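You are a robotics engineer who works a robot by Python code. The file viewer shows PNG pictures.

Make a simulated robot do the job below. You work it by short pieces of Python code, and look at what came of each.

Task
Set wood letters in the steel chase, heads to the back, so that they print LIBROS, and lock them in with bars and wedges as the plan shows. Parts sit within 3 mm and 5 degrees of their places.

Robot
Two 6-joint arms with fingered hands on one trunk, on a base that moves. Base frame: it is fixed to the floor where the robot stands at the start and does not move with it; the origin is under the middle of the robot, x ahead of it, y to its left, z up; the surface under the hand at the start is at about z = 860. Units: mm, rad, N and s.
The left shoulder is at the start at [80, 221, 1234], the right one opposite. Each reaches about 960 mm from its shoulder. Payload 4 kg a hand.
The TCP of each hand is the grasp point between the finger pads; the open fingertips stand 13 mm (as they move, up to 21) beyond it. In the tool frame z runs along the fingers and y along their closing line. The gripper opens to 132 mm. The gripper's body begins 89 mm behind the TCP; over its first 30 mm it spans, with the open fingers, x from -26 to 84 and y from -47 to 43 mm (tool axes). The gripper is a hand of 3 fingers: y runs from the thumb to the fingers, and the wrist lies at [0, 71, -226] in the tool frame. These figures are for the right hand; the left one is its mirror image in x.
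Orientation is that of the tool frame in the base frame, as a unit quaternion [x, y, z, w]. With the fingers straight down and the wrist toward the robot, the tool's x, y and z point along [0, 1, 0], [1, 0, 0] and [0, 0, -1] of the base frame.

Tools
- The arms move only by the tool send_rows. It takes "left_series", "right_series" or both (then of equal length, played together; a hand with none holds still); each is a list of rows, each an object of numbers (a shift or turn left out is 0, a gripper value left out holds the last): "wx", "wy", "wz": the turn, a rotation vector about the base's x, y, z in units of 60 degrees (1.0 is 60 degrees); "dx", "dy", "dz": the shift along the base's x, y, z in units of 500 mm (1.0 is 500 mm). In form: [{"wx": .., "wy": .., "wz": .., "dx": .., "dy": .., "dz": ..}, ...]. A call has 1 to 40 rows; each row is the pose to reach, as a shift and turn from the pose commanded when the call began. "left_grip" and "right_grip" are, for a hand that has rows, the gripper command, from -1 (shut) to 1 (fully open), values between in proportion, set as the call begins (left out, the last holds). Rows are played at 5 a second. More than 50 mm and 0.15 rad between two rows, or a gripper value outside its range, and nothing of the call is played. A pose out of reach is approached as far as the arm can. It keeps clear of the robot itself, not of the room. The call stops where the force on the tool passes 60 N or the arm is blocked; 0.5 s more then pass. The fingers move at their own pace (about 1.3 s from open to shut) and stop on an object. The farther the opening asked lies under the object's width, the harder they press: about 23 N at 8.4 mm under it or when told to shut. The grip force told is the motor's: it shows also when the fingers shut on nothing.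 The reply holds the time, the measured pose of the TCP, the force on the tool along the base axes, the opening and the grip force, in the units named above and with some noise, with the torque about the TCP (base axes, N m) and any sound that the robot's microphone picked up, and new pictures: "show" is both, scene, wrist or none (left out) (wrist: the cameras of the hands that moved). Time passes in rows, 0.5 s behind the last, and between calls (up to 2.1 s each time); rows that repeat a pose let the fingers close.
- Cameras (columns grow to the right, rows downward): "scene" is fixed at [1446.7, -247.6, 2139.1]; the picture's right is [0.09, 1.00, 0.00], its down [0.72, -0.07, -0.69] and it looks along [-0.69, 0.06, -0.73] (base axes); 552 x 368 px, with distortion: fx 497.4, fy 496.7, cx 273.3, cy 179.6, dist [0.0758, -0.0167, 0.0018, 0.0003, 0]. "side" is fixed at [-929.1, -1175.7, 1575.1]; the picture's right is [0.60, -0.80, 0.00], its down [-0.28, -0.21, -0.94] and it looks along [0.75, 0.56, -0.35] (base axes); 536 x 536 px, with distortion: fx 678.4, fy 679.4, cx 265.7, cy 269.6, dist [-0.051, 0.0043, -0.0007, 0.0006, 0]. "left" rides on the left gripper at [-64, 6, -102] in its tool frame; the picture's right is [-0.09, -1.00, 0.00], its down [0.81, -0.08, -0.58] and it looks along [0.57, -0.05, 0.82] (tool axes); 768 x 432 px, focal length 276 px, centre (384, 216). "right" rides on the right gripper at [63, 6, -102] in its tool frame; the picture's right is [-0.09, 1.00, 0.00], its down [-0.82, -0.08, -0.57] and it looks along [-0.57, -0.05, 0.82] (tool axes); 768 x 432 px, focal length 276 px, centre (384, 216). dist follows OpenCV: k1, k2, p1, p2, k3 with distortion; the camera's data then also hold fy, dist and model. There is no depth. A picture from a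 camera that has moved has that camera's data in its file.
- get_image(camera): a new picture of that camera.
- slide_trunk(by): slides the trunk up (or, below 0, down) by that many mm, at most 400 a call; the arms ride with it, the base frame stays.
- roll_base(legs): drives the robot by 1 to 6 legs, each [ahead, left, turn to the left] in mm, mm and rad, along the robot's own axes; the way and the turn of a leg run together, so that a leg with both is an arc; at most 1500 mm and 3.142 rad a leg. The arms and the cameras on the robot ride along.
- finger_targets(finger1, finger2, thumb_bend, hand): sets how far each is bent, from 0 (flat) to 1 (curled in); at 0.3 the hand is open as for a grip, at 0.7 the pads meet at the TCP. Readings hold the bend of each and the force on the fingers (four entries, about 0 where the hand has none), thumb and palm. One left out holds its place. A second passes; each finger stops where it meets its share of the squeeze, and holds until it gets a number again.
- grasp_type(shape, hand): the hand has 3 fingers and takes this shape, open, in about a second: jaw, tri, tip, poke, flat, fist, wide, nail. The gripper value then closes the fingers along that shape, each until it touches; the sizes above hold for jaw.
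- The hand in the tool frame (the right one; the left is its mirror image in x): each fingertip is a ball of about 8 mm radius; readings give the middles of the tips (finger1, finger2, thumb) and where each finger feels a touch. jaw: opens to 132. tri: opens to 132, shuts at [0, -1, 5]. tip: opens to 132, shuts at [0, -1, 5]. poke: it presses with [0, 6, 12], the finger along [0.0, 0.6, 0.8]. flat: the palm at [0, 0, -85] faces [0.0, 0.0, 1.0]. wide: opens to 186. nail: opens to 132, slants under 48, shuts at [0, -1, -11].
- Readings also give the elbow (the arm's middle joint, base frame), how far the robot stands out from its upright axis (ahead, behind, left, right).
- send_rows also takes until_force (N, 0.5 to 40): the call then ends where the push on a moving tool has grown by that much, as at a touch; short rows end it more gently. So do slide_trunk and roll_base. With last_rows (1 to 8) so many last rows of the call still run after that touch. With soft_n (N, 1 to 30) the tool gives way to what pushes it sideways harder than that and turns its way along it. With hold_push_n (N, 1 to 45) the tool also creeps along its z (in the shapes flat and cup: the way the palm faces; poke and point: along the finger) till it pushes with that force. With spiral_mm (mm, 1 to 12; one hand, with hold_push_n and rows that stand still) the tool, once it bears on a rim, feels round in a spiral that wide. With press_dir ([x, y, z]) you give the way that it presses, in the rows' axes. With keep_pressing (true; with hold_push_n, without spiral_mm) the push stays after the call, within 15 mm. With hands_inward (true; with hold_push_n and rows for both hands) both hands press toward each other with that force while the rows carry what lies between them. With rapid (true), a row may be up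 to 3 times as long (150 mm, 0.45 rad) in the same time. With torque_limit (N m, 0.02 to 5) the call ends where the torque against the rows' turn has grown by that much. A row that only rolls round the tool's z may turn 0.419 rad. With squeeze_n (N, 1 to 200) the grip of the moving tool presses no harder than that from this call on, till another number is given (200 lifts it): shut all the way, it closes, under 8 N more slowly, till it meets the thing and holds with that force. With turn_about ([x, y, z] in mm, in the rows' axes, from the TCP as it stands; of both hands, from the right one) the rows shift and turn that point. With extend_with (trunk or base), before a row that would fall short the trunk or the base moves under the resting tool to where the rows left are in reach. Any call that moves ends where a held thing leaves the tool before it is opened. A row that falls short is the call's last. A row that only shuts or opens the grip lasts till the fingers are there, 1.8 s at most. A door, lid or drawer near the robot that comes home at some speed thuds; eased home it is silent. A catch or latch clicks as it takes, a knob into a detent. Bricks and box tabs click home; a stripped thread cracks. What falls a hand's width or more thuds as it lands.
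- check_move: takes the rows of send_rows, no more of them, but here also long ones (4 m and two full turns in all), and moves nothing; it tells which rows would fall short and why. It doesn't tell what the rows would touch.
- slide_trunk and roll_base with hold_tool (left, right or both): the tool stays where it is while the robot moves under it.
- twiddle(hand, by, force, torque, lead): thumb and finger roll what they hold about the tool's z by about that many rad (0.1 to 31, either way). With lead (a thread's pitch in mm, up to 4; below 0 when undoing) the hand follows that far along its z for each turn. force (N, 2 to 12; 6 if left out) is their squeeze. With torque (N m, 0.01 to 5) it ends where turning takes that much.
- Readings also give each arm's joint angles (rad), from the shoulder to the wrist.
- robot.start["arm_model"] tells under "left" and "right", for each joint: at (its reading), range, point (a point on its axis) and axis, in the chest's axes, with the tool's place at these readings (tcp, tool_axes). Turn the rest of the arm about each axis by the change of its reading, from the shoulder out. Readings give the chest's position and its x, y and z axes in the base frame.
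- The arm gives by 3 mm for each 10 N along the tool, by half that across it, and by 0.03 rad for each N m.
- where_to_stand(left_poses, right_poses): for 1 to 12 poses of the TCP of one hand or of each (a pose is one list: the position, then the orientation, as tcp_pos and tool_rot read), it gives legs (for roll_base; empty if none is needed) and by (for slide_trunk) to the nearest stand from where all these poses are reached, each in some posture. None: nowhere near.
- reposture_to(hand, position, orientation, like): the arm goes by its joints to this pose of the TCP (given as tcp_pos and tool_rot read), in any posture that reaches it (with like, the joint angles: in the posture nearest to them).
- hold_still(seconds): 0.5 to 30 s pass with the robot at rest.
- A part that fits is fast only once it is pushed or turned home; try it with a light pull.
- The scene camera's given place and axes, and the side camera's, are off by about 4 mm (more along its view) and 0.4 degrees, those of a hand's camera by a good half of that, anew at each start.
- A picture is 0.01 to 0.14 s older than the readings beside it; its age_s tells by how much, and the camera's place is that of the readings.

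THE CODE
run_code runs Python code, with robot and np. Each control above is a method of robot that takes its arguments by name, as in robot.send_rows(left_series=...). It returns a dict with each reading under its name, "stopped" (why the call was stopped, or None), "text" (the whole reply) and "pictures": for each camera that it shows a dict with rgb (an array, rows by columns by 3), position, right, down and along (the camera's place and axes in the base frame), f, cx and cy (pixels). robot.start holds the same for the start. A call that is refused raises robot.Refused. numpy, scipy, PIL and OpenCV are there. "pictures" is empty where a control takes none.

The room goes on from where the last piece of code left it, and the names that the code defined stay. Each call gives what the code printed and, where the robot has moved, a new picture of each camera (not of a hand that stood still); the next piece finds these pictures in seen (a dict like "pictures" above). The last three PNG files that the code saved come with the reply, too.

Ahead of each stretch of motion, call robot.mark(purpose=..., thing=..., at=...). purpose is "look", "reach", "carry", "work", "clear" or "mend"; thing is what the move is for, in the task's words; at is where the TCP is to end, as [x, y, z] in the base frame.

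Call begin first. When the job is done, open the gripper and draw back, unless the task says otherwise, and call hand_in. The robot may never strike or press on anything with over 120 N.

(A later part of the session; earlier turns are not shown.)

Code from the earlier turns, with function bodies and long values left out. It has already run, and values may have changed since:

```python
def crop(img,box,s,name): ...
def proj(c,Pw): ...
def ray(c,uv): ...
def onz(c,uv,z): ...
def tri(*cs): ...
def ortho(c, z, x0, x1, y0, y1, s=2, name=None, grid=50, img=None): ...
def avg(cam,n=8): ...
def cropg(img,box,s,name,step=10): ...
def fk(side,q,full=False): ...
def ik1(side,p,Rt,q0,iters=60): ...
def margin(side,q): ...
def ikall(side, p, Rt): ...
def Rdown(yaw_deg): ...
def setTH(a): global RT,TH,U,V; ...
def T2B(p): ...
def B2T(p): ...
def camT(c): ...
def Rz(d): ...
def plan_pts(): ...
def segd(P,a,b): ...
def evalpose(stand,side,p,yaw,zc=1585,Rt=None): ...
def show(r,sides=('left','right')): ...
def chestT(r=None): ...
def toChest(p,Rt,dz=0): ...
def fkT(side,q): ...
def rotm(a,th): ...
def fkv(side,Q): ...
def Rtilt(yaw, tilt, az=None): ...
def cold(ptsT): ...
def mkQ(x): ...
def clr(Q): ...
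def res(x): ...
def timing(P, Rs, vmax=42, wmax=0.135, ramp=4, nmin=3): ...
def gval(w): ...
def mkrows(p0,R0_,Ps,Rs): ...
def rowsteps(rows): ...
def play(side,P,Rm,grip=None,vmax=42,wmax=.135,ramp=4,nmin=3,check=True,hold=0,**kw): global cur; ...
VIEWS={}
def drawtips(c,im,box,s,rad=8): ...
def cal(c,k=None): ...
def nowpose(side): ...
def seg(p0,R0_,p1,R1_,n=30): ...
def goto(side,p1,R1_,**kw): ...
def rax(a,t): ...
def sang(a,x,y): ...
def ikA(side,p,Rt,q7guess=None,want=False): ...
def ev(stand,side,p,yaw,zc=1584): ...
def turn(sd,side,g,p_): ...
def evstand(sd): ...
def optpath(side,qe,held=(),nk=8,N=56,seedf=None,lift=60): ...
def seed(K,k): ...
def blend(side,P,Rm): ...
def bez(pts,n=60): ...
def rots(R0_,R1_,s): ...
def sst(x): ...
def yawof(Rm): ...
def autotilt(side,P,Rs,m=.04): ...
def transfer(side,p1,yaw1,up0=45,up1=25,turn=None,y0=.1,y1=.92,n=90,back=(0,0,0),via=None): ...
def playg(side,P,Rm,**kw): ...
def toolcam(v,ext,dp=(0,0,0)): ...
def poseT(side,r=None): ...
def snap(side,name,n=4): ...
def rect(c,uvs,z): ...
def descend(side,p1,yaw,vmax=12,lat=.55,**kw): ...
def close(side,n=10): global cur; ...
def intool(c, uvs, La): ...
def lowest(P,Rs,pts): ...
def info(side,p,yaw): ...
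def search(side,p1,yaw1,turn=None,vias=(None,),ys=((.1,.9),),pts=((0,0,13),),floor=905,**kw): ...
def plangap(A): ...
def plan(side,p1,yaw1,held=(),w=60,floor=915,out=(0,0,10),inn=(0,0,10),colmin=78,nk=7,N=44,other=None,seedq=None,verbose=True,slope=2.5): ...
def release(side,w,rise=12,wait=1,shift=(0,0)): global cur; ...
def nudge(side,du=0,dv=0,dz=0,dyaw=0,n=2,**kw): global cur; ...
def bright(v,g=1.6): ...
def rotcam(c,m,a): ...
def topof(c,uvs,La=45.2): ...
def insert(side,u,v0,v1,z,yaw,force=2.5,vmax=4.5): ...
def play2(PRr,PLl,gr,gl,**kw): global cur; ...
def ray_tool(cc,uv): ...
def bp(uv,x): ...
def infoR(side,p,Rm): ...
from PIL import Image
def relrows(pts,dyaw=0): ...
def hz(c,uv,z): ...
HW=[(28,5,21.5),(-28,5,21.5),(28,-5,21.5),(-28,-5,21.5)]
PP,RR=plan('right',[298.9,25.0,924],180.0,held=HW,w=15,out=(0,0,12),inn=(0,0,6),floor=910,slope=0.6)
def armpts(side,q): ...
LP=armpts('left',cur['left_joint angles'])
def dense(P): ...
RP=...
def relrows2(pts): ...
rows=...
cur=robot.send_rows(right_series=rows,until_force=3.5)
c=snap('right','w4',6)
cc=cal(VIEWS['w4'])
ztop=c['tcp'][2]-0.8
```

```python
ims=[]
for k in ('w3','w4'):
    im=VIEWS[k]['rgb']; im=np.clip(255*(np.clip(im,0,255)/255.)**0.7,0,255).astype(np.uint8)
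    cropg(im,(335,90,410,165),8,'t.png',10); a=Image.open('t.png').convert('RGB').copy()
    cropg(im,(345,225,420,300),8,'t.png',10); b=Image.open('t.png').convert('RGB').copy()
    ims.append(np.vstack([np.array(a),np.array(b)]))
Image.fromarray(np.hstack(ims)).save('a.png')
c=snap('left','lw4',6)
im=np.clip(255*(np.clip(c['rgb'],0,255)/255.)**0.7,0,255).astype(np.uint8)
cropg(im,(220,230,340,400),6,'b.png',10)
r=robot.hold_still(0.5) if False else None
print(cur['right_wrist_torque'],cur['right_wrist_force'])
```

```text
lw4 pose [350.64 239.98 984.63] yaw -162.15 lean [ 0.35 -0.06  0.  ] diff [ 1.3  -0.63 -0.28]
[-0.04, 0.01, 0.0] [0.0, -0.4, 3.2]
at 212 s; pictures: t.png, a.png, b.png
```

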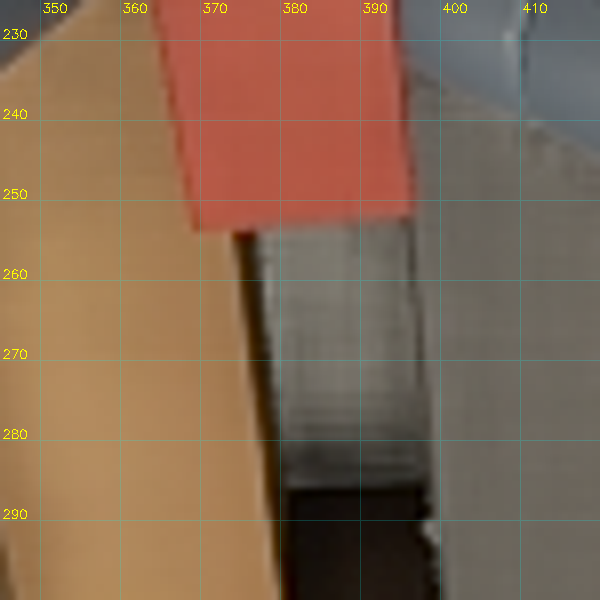

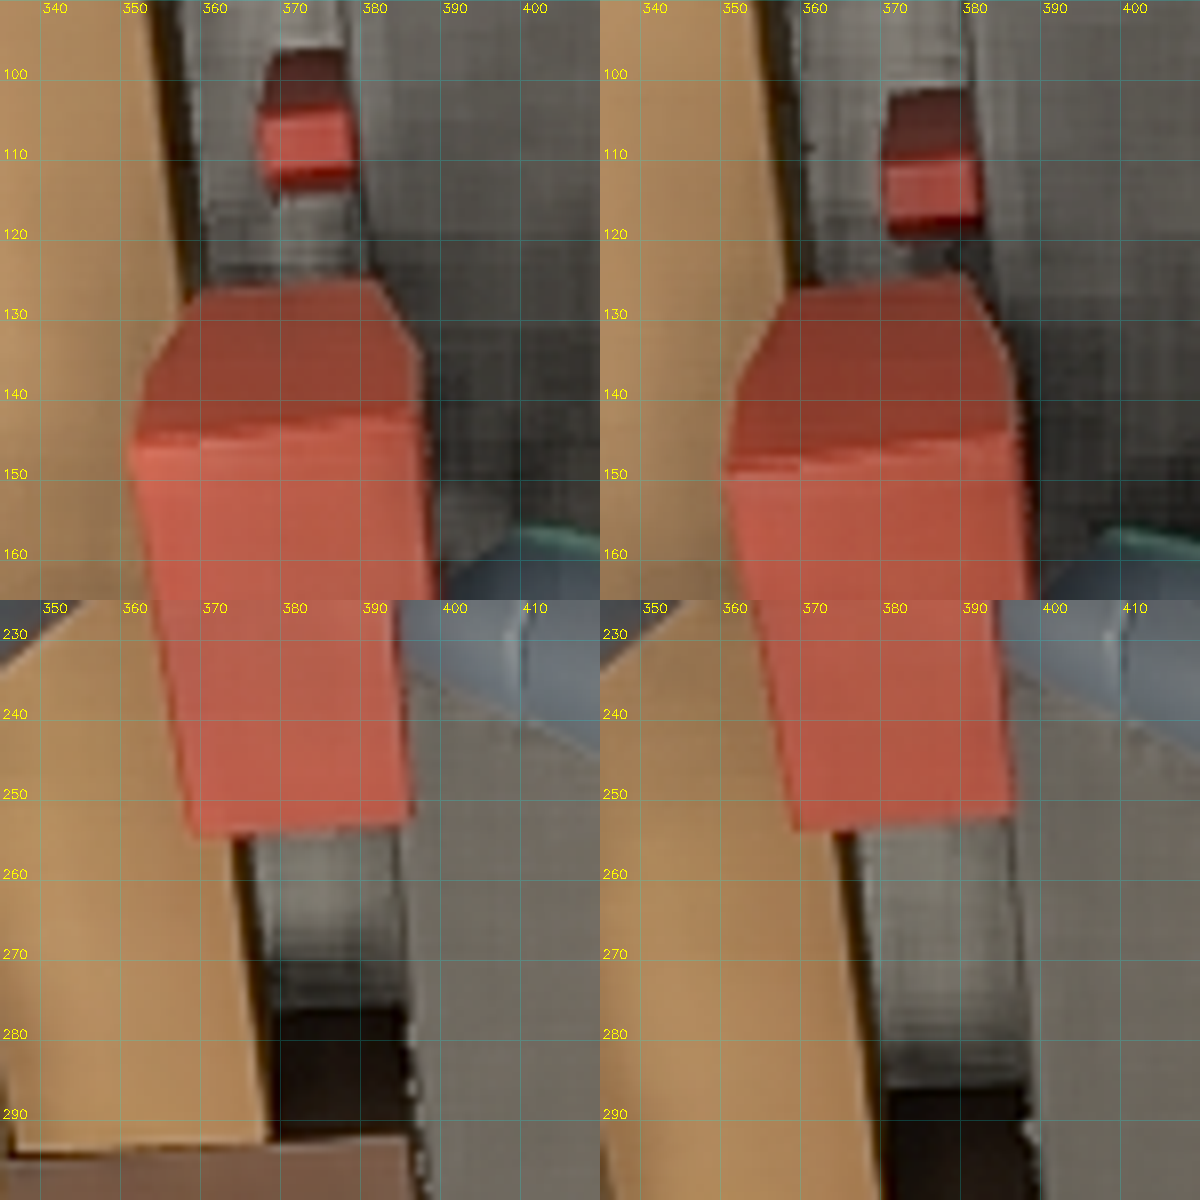

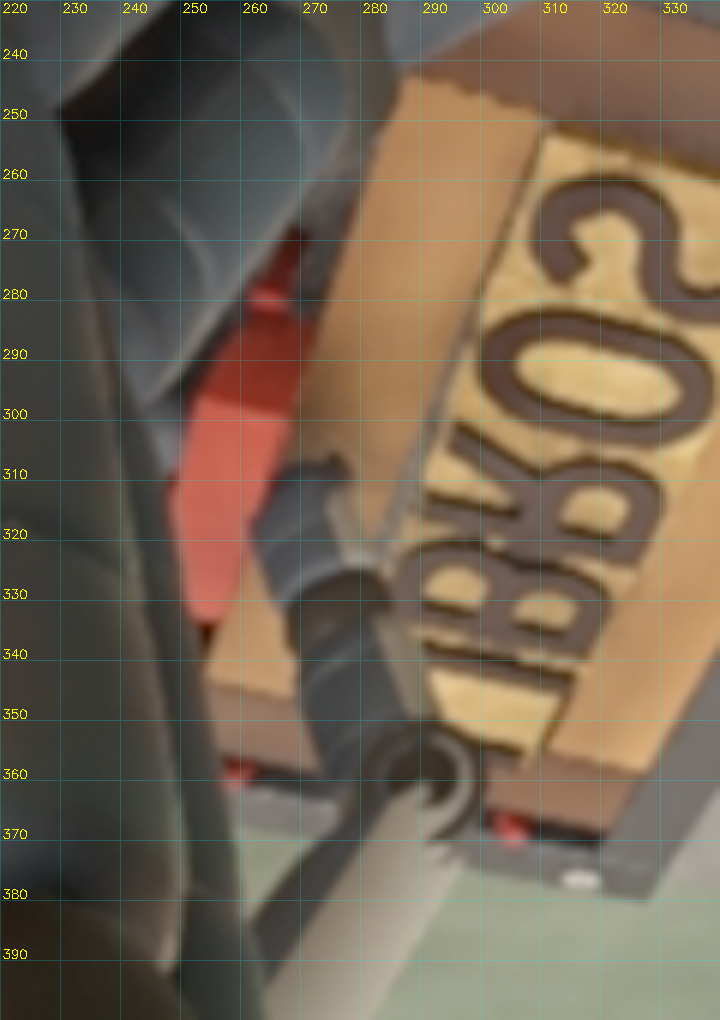

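```python
rows=relrows2([(-0.6,0.2,1.2,0,0,0),(-1.2,0.3,1.2,0,0,0),(-1.2,0.3,0,0,0,0),(-1.1,0.3,-1.5,0.3,0,0),(-0.8,0.3,-3.0,0.6,0,0),(-0.4,0.3,-4.0,0.6,0,0)])
cur=robot.send_rows(right_series=rows,until_force=4.5); show(cur,('right',))
c=snap('right','w5',6)
cc=cal(VIEWS['w5'])
ztop=c['tcp'][2]-0.8; print(ztop, c['tips'], cur['right_finger forces'], cur.get('right_touch'),cur['right_wrist_torque'])
ortho(cc,897,270,340,-30,80,10,'b.png',10)
ims=[]
for k in ('w4','w5'):
    im=VIEWS[k]['rgb']; im=np.clip(255*(np.clip(im,0,255)/255.)**0.7,0,255).astype(np.uint8)
    cropg(im,(335,90,410,165),8,'t.png',10); a=Image.open('t.png').convert('RGB').copy()
    ims.append(np.array(a))
Image.fromarray(np.hstack(ims)).save('a.png')
import os; os.remove('t.png')
```

```text
t 213.1 stopped None
right T [299.45  25.06 911.9 ] yaw 179.8 z [-0.002, -0.006, -1.0] F [ 1.96 -0.14  1.6 ] w 12.6 g 10.1 q [-0.932, -0.565, 0.0, 1.92, -0.717, -1.29, -1.576]
w5 pose [299.34  25.51 911.07] yaw 179.85 lean [-0.35  0.07  0.  ] diff [-0.17  0.75 -1.39]
910.2668174188066 [[ 12.2  11.3   4.7]
 [-11.9  11.4   5.2]
 [  0.  -14.8   3. ]] [3.8, 4.3, 0.1, 0.1, 10.3, 0.1] [[13.1, 5.1, 5.0], [-11.3, 5.7, 3.8], [0.0, -7.8, 3.7]] [0.0, -0.01, 0.0]
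at 213 s; pictures: scene, right, side, b.png, a.png
```

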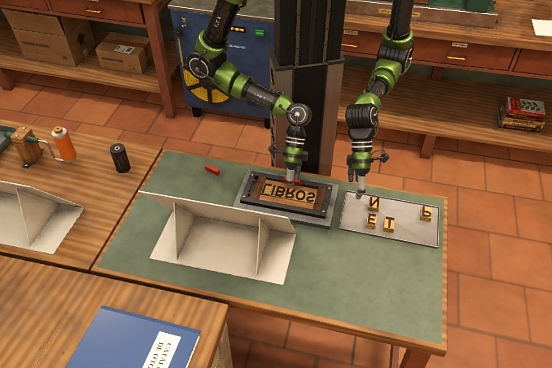

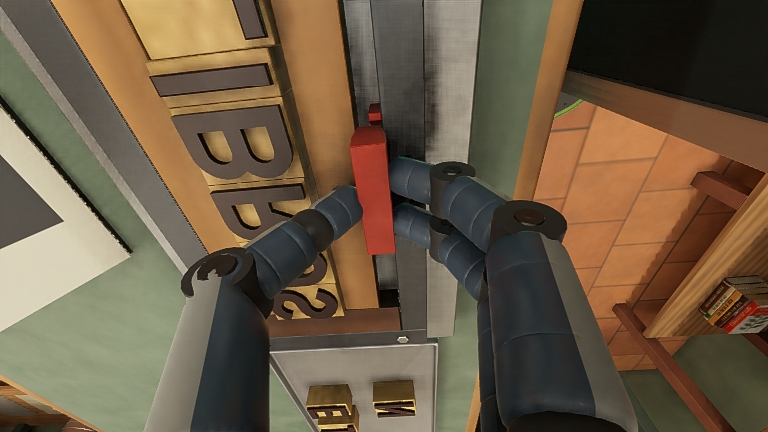

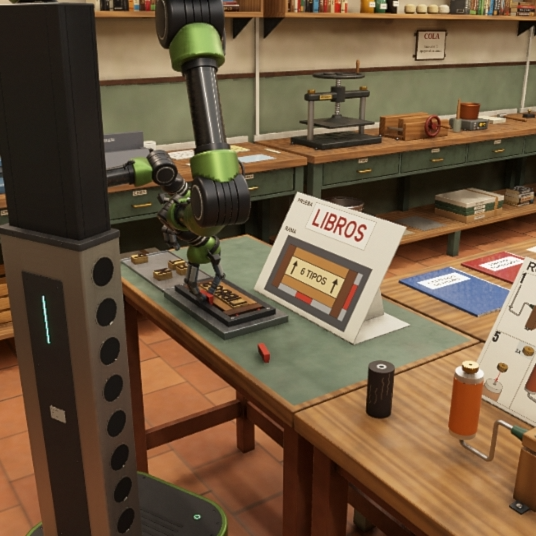

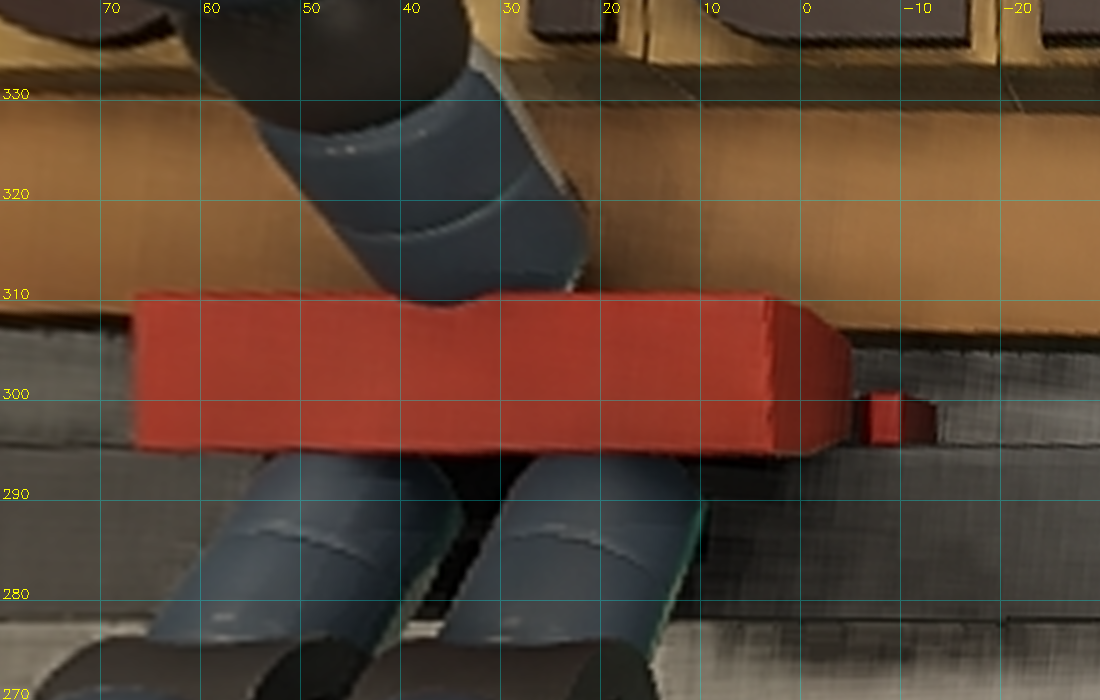

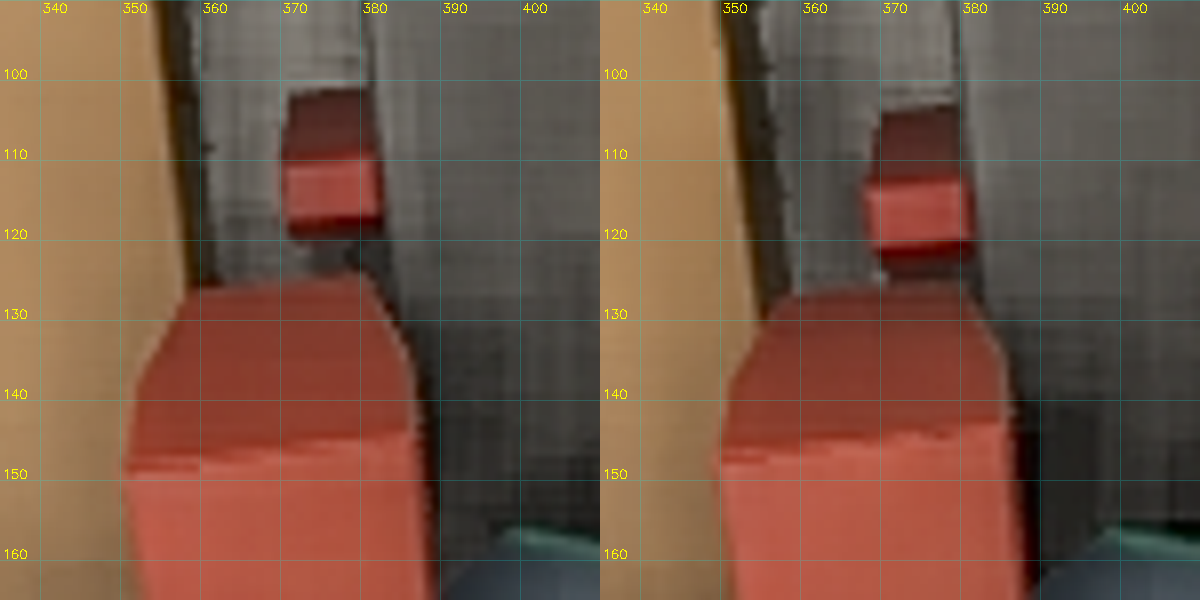

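```python
robot.mark(purpose="work", thing="front wedge", at=T2B([300.7,25,908]).tolist())
rows=relrows2([(0.8,0,-1.0,0.2,0,0),(1.3,0,-2.2,0.3,0,0),(1.6,0,-3.4,0.3,0,0),(1.8,0,-4.6,0.3,0,0)])
cur=robot.send_rows(right_series=rows,until_force=5); show(cur,('right',))
c=snap('right','w6',6)
cc=cal(VIEWS['w6'])
print(c['tips'], cur['right_finger forces'], cur.get('right_touch'),cur['right_wrist_torque'])
ortho(cc,897,270,400,-90,80,6,'b.png',10)
def cmp(keys,box,s,name):
    ims=[]
    for k in keys:
        im=VIEWS[k]['rgb']; im=np.clip(255*(np.clip(im,0,255)/255.)**0.7,0,255).astype(np.uint8)
        cropg(im,box,s,'t.png',10); ims.append(np.array(Image.open('t.png').convert('RGB')))
    Image.fromarray(np.hstack(ims)).save(name); os.remove('t.png')
cmp(('w5','w6'),(335,90,410,165),8,'a.png')
```

```text
t 214.6 stopped stopped in row 4 (right hand): the force on the tool changed by as much as was asked; the commanded pose now lies on the row's line, as far along as the tool got
right T [300.46  24.9  908.3 ] yaw 179.9 z [-0.003, -0.005, -1.0] F [-0.64 -0.87  2.1 ] w 13.7 g 10.3 q [-0.918, -0.564, 0.0, 1.913, -0.716, -1.276, -1.583]
w6 pose [299.79  25.12 909.37] yaw 179.88 lean [-0.27  0.24  0.  ] diff [-1.12  0.38  1.78]
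[[ 12.   12.2   5.3]
 [-11.8  11.7   4.1]
 [  0.  -14.8   3. ]] [5.0, 4.5, 0.0, 0.0, 9.7, 0.0] [[11.1, 6.0, 4.7], [-10.6, 5.7, 3.8], [-0.2, -9.5, 3.2]] [-0.02, -0.02, -0.04]
at 215 s; pictures: scene, side, b.png, a.png
```

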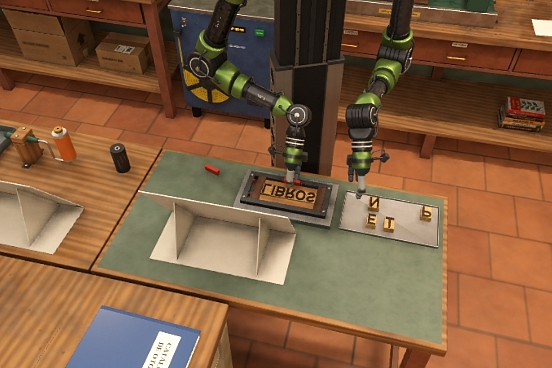

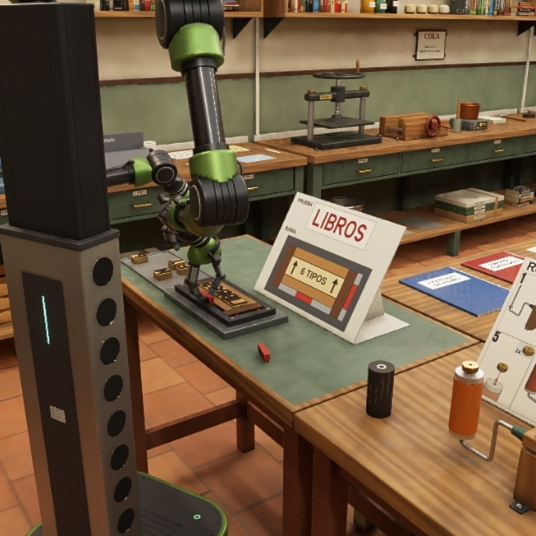

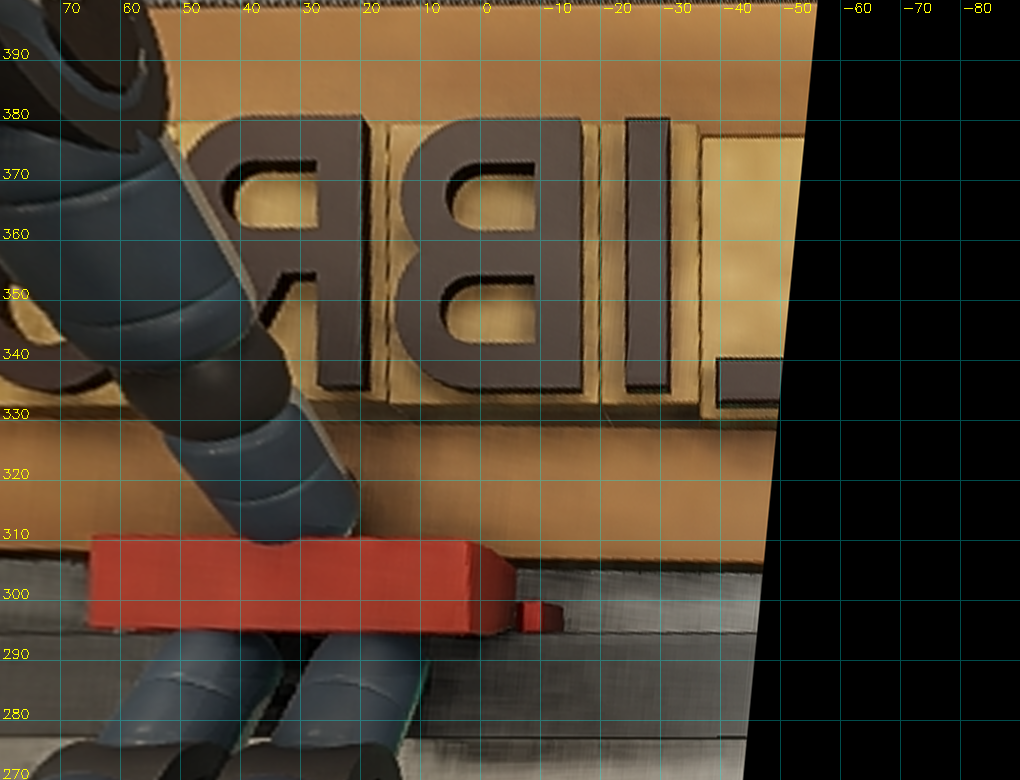

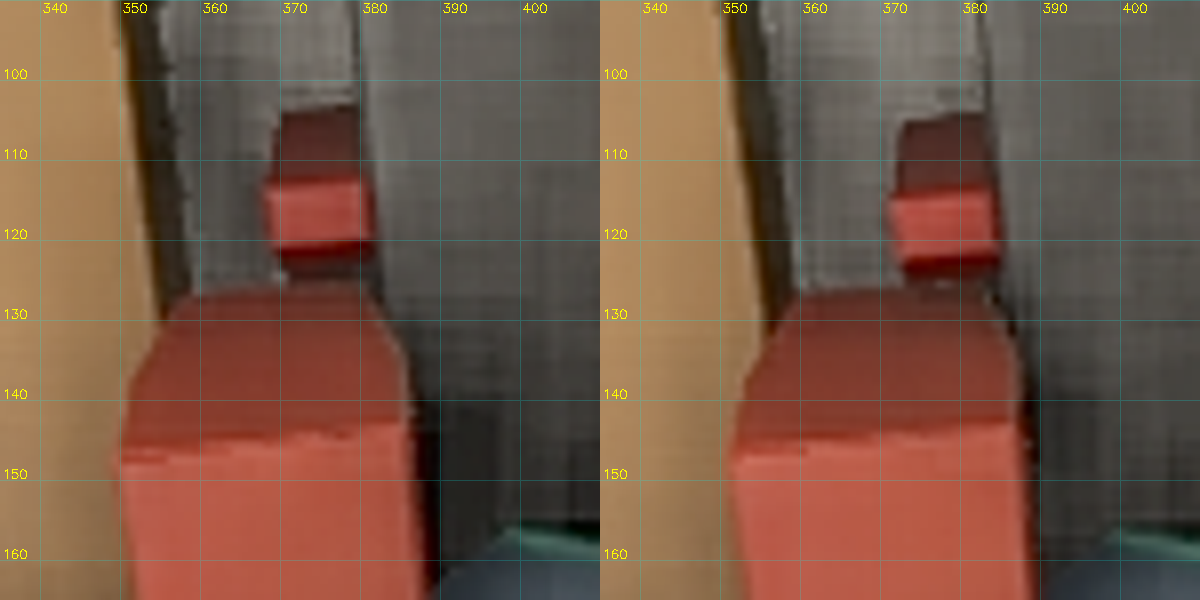

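```python
r=release('right',21,rise=16,shift=(0.8,0))
c=snap('right','w7',6)
cc=cal(VIEWS['w7'])
ortho(cc,908,270,340,-30,80,10,'b.png',10)
cmp(('w6','w7'),(335,90,410,165),8,'a.png')
```

```text
t 216.5 stopped None
right T [300.16  24.26 924.9 ] yaw 180.0 z [-0.003, -0.005, -1.0] F [ 0.58 -0.43 -0.1 ] w 20.3 g 0.1 q [-0.916, -0.578, 0.0, 1.967, -0.709, -1.306, -1.611]
w7 pose [299.68  24.93 924.85] yaw -179.99 lean [-0.25  0.21  0.  ] diff [-0.79  1.12 -0.08]
at 216 s; pictures: scene, right, side, b.png, a.png
```

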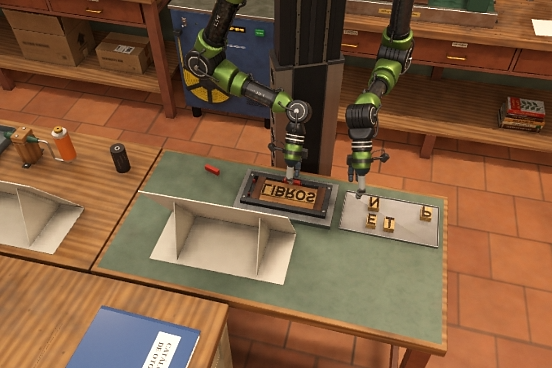

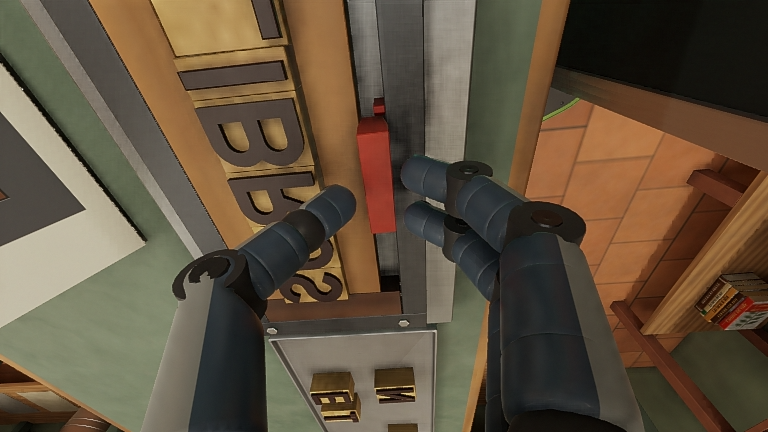

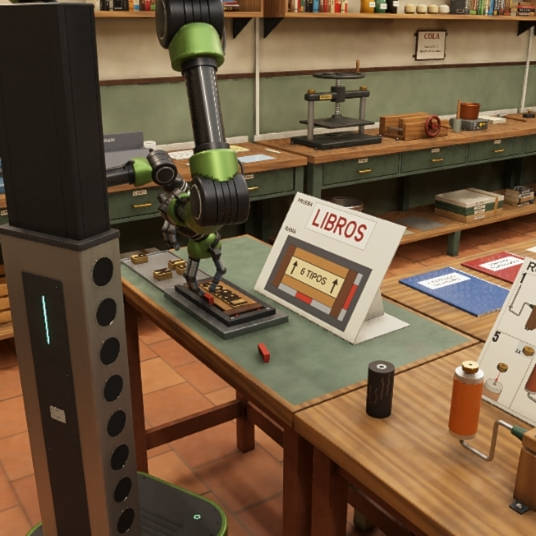

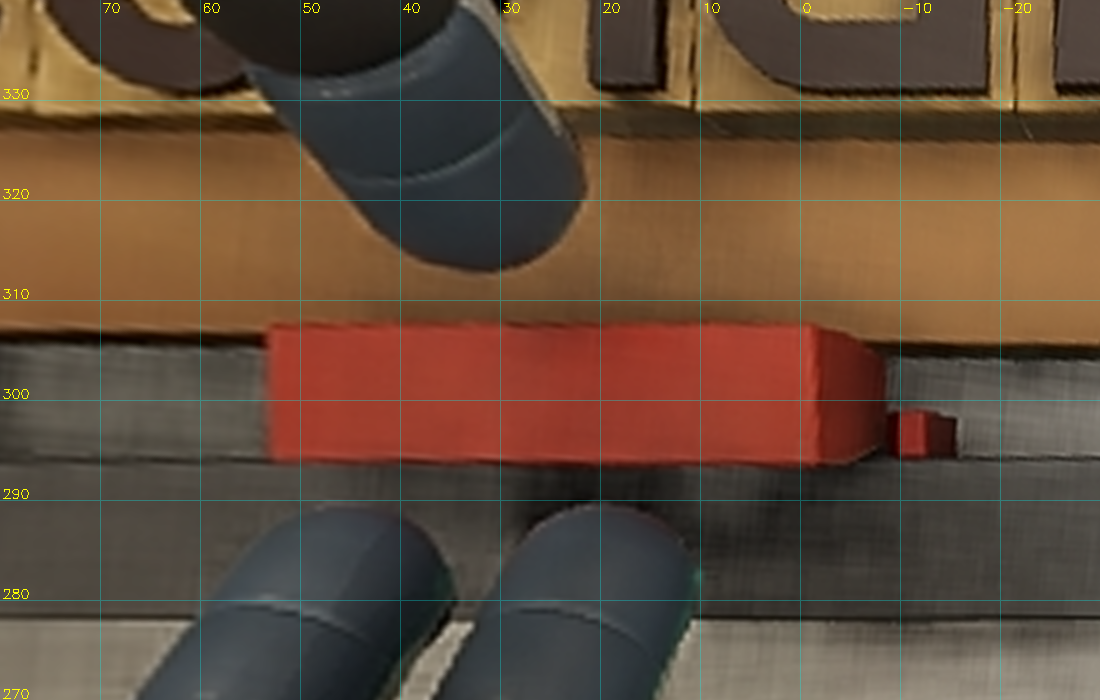

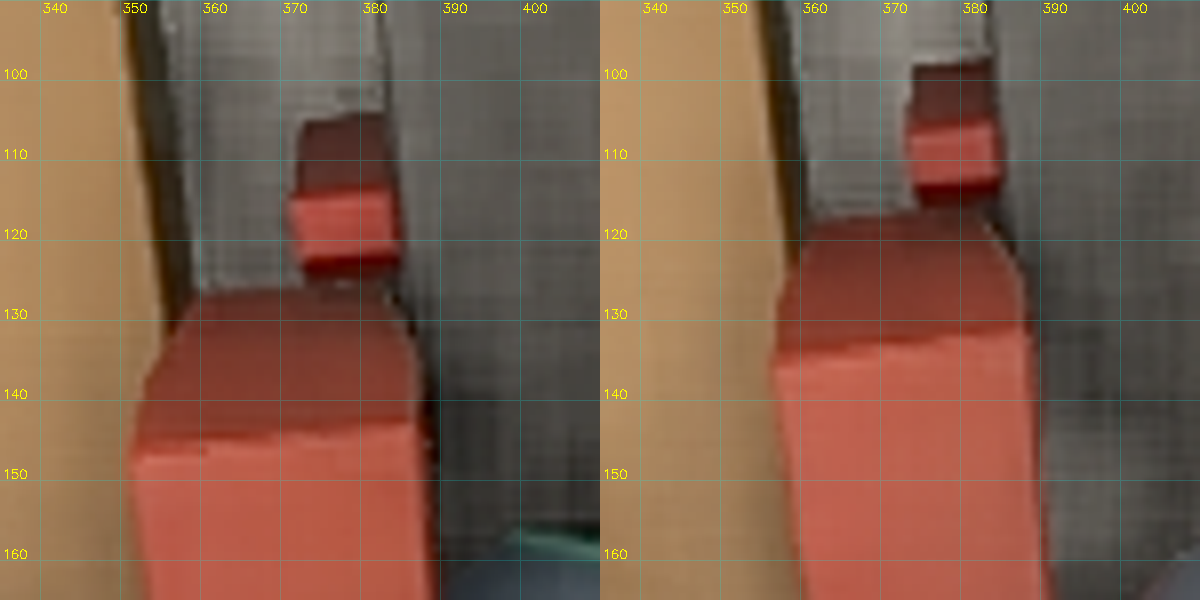

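```python
robot.mark(purpose="work", thing="front wedge", at=T2B([300.7,24.9,913]).tolist())
pts=[(0.4,0,0),(0.8,0,0)]+[(0.8+0.03*k,0,-2.2*k) for k in range(1,10)]
cur=robot.send_rows(right_series=relrows2(pts),right_grip=-1,until_force=18); show(cur,('right',))
c=snap('right','w8',6)
cc=cal(VIEWS['w8'])
print(c['tips'], cur['right_finger forces'], cur.get('right_touch'),cur['right_wrist_torque'])
print(cur['text'][:600])
ortho(cc,897,270,400,-90,80,6,'b.png',10)
cmp(('w7','w8'),(335,90,410,165),8,'a.png')
```

```text
t 219.9 stopped stopped in row 11 (right hand): the force on the tool changed by as much as was asked; the commanded pose now lies on the row's line, as far along as the tool got
right T [302.04  25.25 914.9 ] yaw 180.0 z [0.001, 0.002, -1.0] F [-0.52 -0.93  2.4 ] w 0.0 g 9.9 q [-0.911, -0.571, 0.0, 1.934, -0.716, -1.278, -1.595]
w8 pose [302.05  25.91 914.41] yaw 180.00 lean [0.04 0.03 0.  ] diff [ 0.03  1.11 -0.81]
[[ 11.5   3.7   4.8]
 [-12.5   2.9   3.3]
 [ -0.9  -4.1   1.8]] [0.0, 0.0, 0.1, 0.0, 0.1, 0.0] None [-0.01, 0.02, 0.03]
time: 219.9
left_tcp_pos: [412.0, 110.6, 986.8]
left_tool_rot: [-0.696, 0.718, 0.001, 0.002]
left_wrist_force: [0.5, 0.4, -0.5]
left_wrist_torque: [-0.03, 0.02, 0.0]
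left_gripper_width: 54.5
left_grip_force: 0.1
left_shape: jaw
left_bend: [0.54, 0.53, 0.53]
left_finger forces: [0.1, 0.0, 0.0, 0.0, 0.0, 0.0]
left_fingertips: [[-11.8, 35.6, 5.3], [11.5, 35.2, 5.9], [0.0, -36.2, 4.3]]
left_joint angles: [-0.634, -0.274, 0.0, 1.95, -0.361, -1.066, -2.571]
left_elbow: [40.0, 283.5, 1214.9]
right_tcp_pos: [292.8, -78.3, 914.9]
right_tool_rot: [-0.575, 0.818, 0.0, 0.001]
right_wrist_force: [-0.8, -0.
at 220 s; pictures: scene, right, side, b.png, a.png
```

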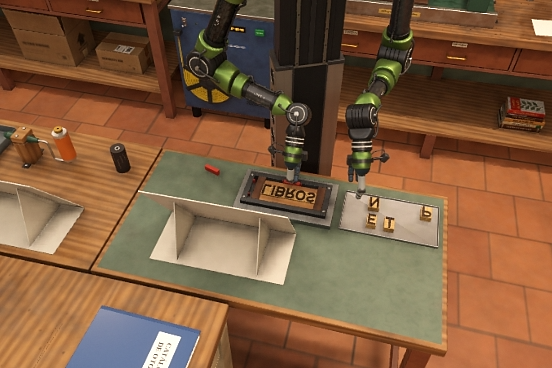

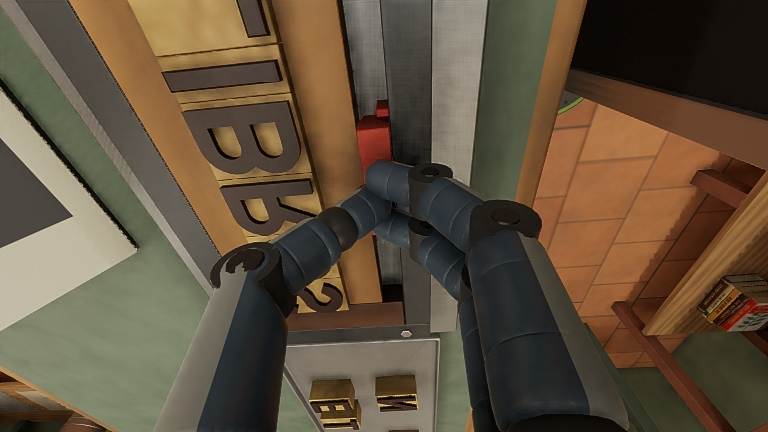

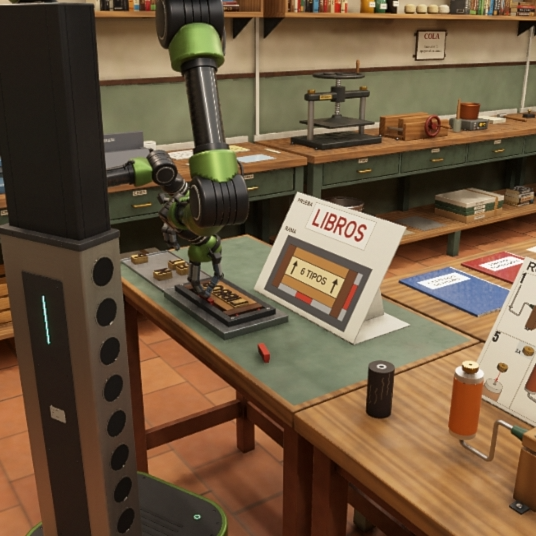

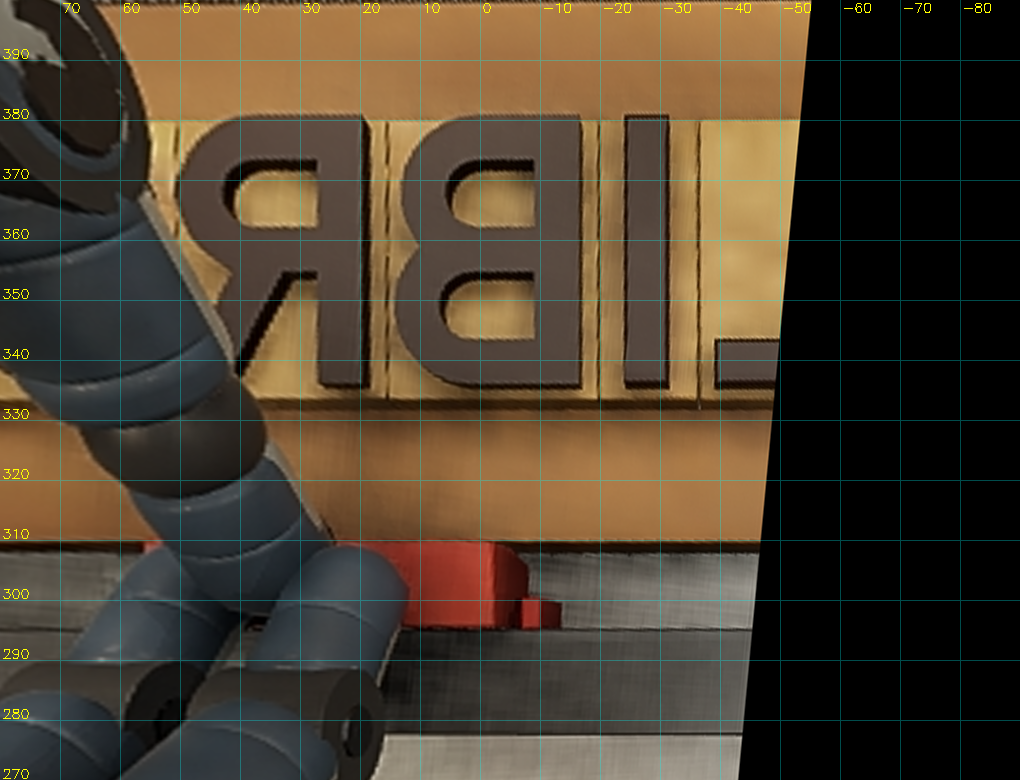

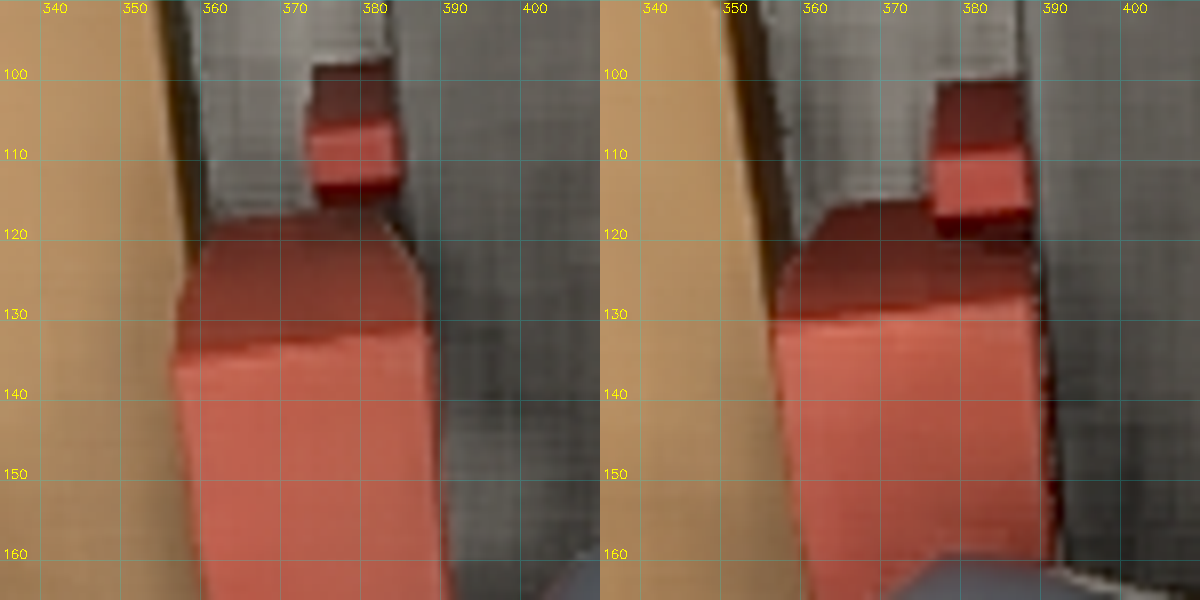

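```python
print(cur['text'][600:])
def wedge_h(key,top,foot,zs):
    cc=cal(VIEWS[key])
    for z in zs:
        pt=onz(cc,top,z)
        # height at which the foot ray is right under the top point (along the wedge's axis)
        best=min(((np.abs(((onz(cc,foot,zf)-pt)[:2]@(cc['Rt'][:2,0]))),zf) for zf in np.arange(z-35,z-10,0.1)))
        print(key,'top z',z,np.round(pt,1),'foot z',round(best[1],1),'h',round(z-best[1],1))
wedge_h('w1',(374.5,139.8),(374,123.7),(881,))
cmp(('w1','w8'),(340,100,410,170),8,'a.png')
wedge_h('w8',(371,128.5),(371,115),(899,901.5,904))
```

```text
7, 2.4]
right_wrist_torque: [-0.01, 0.02, 0.03]
right_gripper_width: 0.0
right_grip_force: 9.9
right_shape: jaw
right_bend: [0.72, 0.72, 0.72]
right_finger forces: [0.0, 0.0, 0.1, 0.0, 0.1, 0.0]
right_fingertips: [[11.5, 3.7, 4.8], [-12.5, 2.9, 3.3], [-0.9, -4.1, 1.8]]
right_joint angles: [-0.911, -0.571, 0.0, 1.934, -0.716, -1.278, -1.595]
right_elbow: [53.2, -330.1, 1248.1]
right joints allow a turn about the tool's z of: [1.222, -0.698]
trunk travel left (down, up): [-838.0, 2.0]
robot x, y, heading: [40.9, 24.1, 0.105]
stands out: [449.0, 290.0, 330.0, 435.0]
chest position: [42.3, 23.2, 1583.4]
chest axes: [[0.9945, 0.1046, -0.0008], [-0.1046, 0.9945, 0.0004], [0.0008, -0.0004, 1.0]]
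heard: snap
stopped in row 11 (right hand): the force on the tool changed by as much as was asked; the commanded pose now lies on the row's line, as far along as the tool got
w1 top z 881 [ 240.9 -426.3  881. ] foot z 860.5 h 20.5
w8 top z 899 [303.2  -3.2 899. ] foot z 878.2 h 20.8
w8 top z 901.5 [303.   -3.9 901.5] foot z 881.2 h 20.3
w8 top z 904 [302.8  -4.7 904. ] foot z 884.1 h 19.9
at 220 s; pictures: a.png
```

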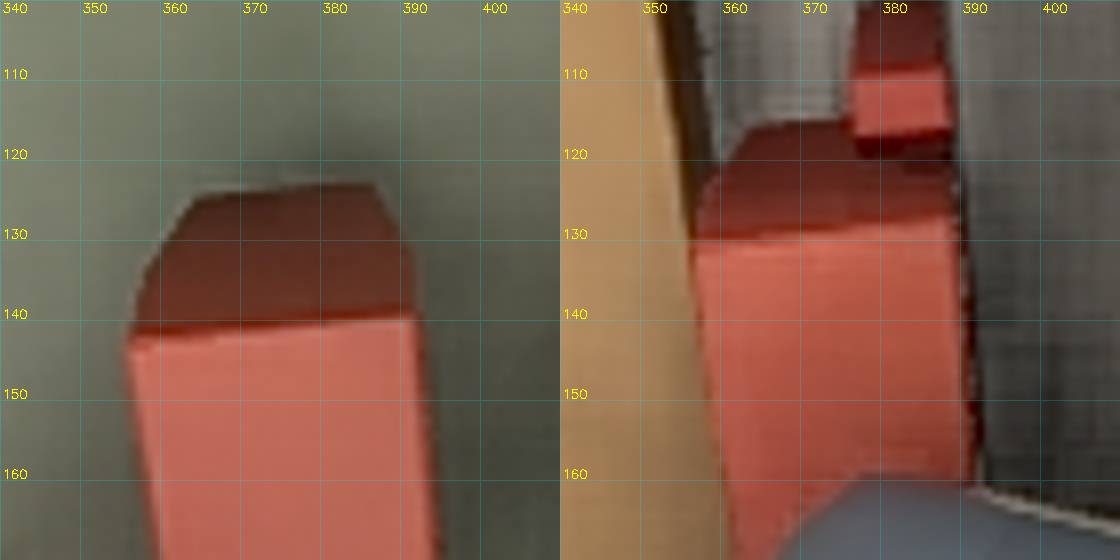

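```python
for t,az in ((0,0),(3,-18),(5,-18),(5,-40),(5,0)):
    print(t,az,end=' '); infoR('right',[284.8,-271.2,905],Rtilt(-18.5,t,az))
infoR('right',[284.8,-271.2,882.5],Rdown(-18.5))
PP,RR=plan('right',[284.8,-271.2,905],Rtilt(-18.5,4,-18),w=30,out=(0,0,12),inn=(0,0,8),floor=910,slope=1)
yw=np.degrees(np.unwrap(np.arctan2(RR[:,1,1],RR[:,0,1]))); lean=np.degrees(np.arccos(np.clip(-RR[:,2,2],-1,1)))
print(np.round(np.c_[PP,yw,lean][::8],0))
ok=play('right',PP,RR,grip=gval(34),vmax=38,check='only')
```

```text
0 0 [ 284.8 -271.2  905. ] [ 1.27 -0.39  0.    1.8  -0.35 -2.02 -0.55] m -0.017
3 -18 [ 284.8 -271.2  905. ] [ 1.29 -0.42  0.    1.83 -0.33 -1.97 -0.56] m 0.035
5 -18 [ 284.8 -271.2  905. ] [ 1.31 -0.44  0.    1.85 -0.32 -1.94 -0.57] m 0.072
5 -40 [ 284.8 -271.2  905. ] [ 1.28 -0.44  0.    1.85 -0.33 -1.93 -0.53] m 0.073
5 0 [ 284.8 -271.2  905. ] [ 1.33 -0.43  0.    1.84 -0.32 -1.95 -0.61] m 0.06
[ 284.8 -271.2  882.5] [ 1.27 -0.37  0.    1.72 -0.34 -1.97 -0.52] m 0.042
rows 30 len 402 rot 199 margins [0.57 0.58 0.59 2.15 0.03 1.38] col 78 plan 97 under floor 0.9 lean 6 top 935
[[302.0, 26.0, 914.0], [319.0, -2.0, 926.0], [343.0, -51.0, 925.0], [364.0, -100.0, 925.0], [380.0, -149.0, 926.0], [378.0, -201.0, 925.0], [342.0, -254.0, 933.0], [302.0, -274.0, 931.0], [285.0, -271.0, 905.0]]
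[[ 302.   26.  914.  180.    0.]
 [ 304.   23.  926.  179.    0.]
 [ 316.    3.  926.  167.    1.]
 [ 327.  -18.  925.  155.    1.]
 [ 337.  -38.  925.  143.    1.]
 [ 346.  -59.  925.  131.    2.]
 [ 355.  -79.  925.  119.    2.]
 [ 364. -100.  925.  107.    3.]
 [ 372. -120.  925.   95.    4.]
 [ 378. -141.  926.   84.    4.]
 [ 382. -163.  926.   72.    5.]
 [ 381. -186.  925.   60.    6.]
 [ 375. -211.  925.   49.    6.]
 [ 361. -234.  928.   37.    5.]
 [ 342. -254.  933.   26.    4.]
 [ 322. -267.  935.   15.    2.]
 [ 306. -273.  933.    5.    3.]
 [ 295. -274.  926.   -6.    4.]
 [ 287. -272.  916.  -16.    4.]]
ok 30 (np.float64(19.21987827927632), np.float64(0.13619529193369326))
at 220 s; pictures: scene, side
```

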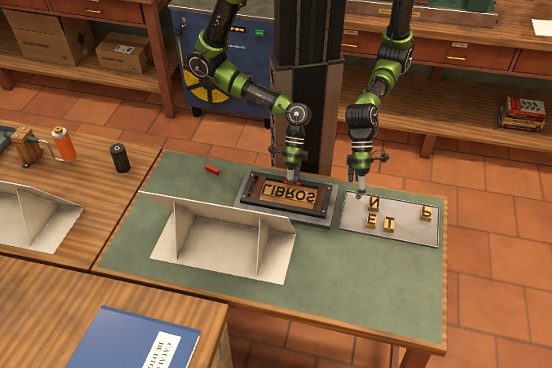

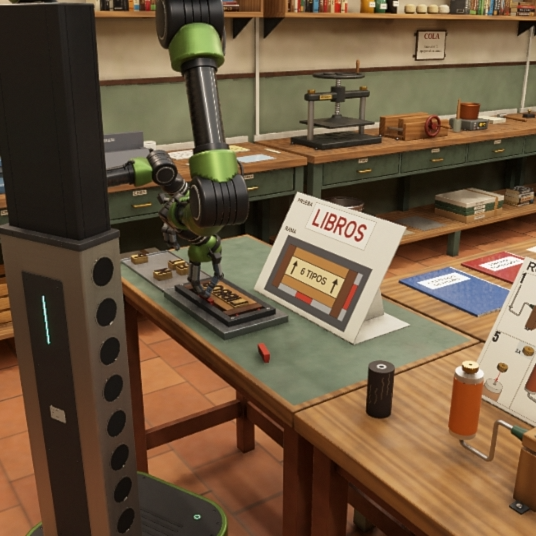

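```python
robot.mark(purpose="reach", thing="right wedge", at=T2B([284.8,-271.2,882.5]).tolist())
r=play('right',PP,RR,grip=gval(34),vmax=38)
c=snap('right','x0',5)
ortho(cal(VIEWS['x0']),881,235,335,-320,-220,9,'a.png',10)
```

```text
30 rows t 226.4 stopped None
right T [ 284.42 -271.03  905.9 ] yaw -18.7 z [0.062, -0.019, -0.998] F [ 0.03  0.22 -0.1 ] w 33.9 g 0.0 q [1.312, -0.419, 0.0, 1.829, -0.33, -1.951, -0.574]
x0 pose [ 283.84 -270.49  905.02] yaw -18.68 lean [-1.11 -3.57  0.  ] diff [-0.96  0.9  -1.46]
at 226 s; pictures: scene, right, side, a.png
```

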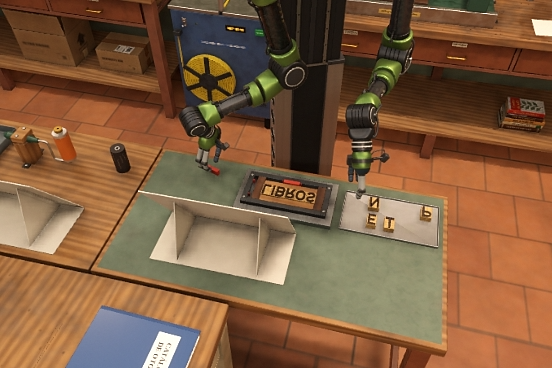

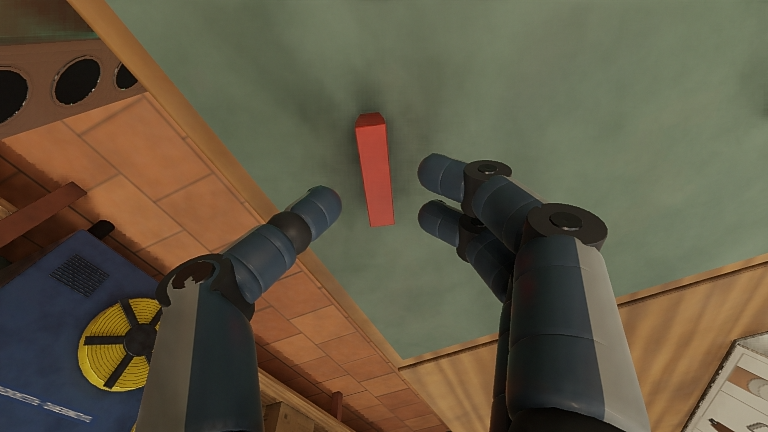

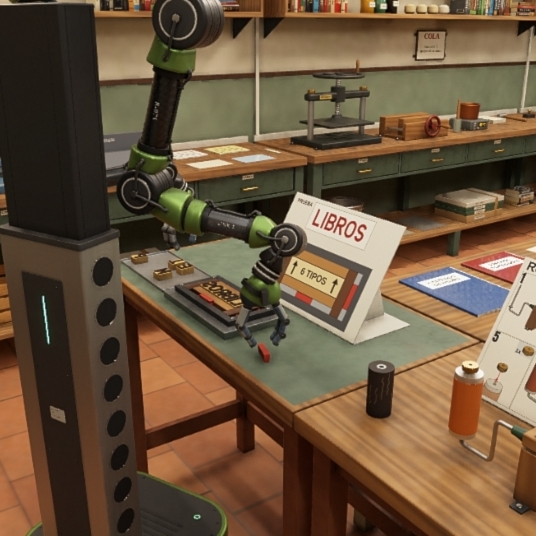

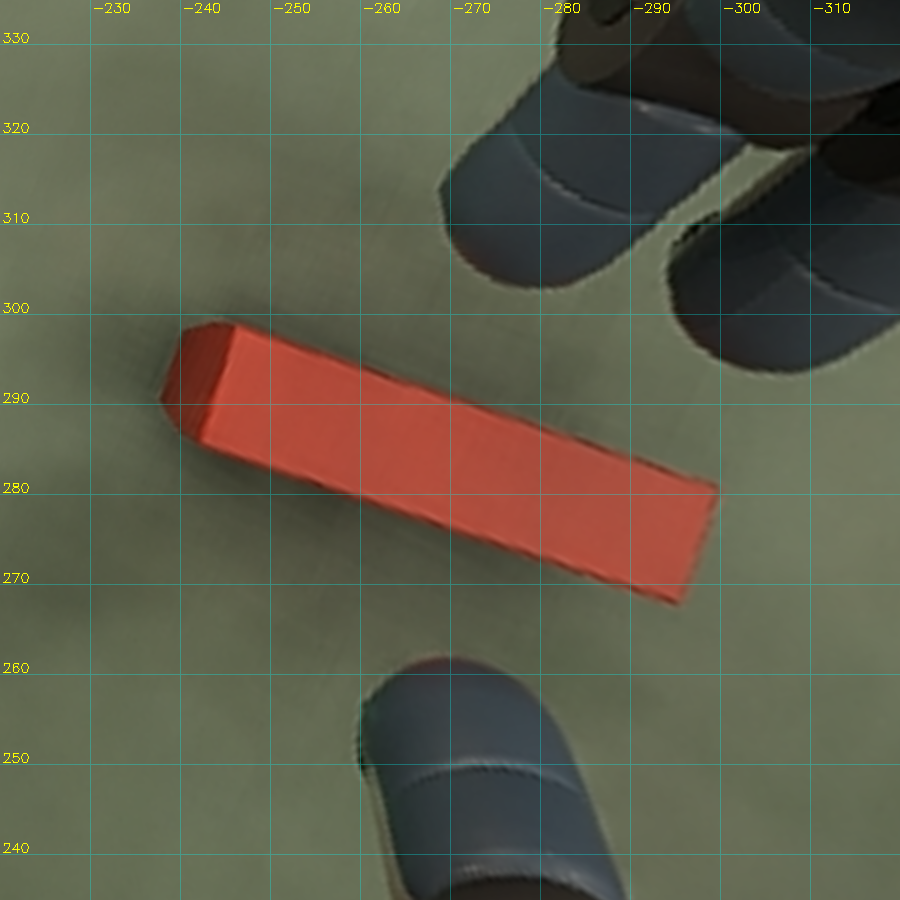

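```python
r=goto('right',[284.4,-271.4,882.2],Rdown(-18.5),vmax=10,wmax=.06,ramp=2,until_force=5)
c=snap('right','x1',5)
ortho(cal(VIEWS['x1']),881,235,335,-320,-220,9,'a.png',10)
print(c['tips'])
```

```text
4 rows t 228.0 stopped None
right T [ 285.94 -274.1   883.2 ] yaw -18.8 z [0.004, -0.001, -1.0] F [ 0.65 -0.62 -0.2 ] w 33.9 g 0.0 q [1.279, -0.365, 0.0, 1.712, -0.339, -1.957, -0.531]
x1 pose [ 285.82 -273.02  883.2 ] yaw -18.81 lean [-0.08 -0.2   0.  ] diff [-0.2  1.8  0. ]
[[ 12.4  25.    5. ]
 [-11.5  25.3   4.7]
 [ -0.4 -26.1   3.7]]
at 228 s; pictures: scene, right, side, a.png
```

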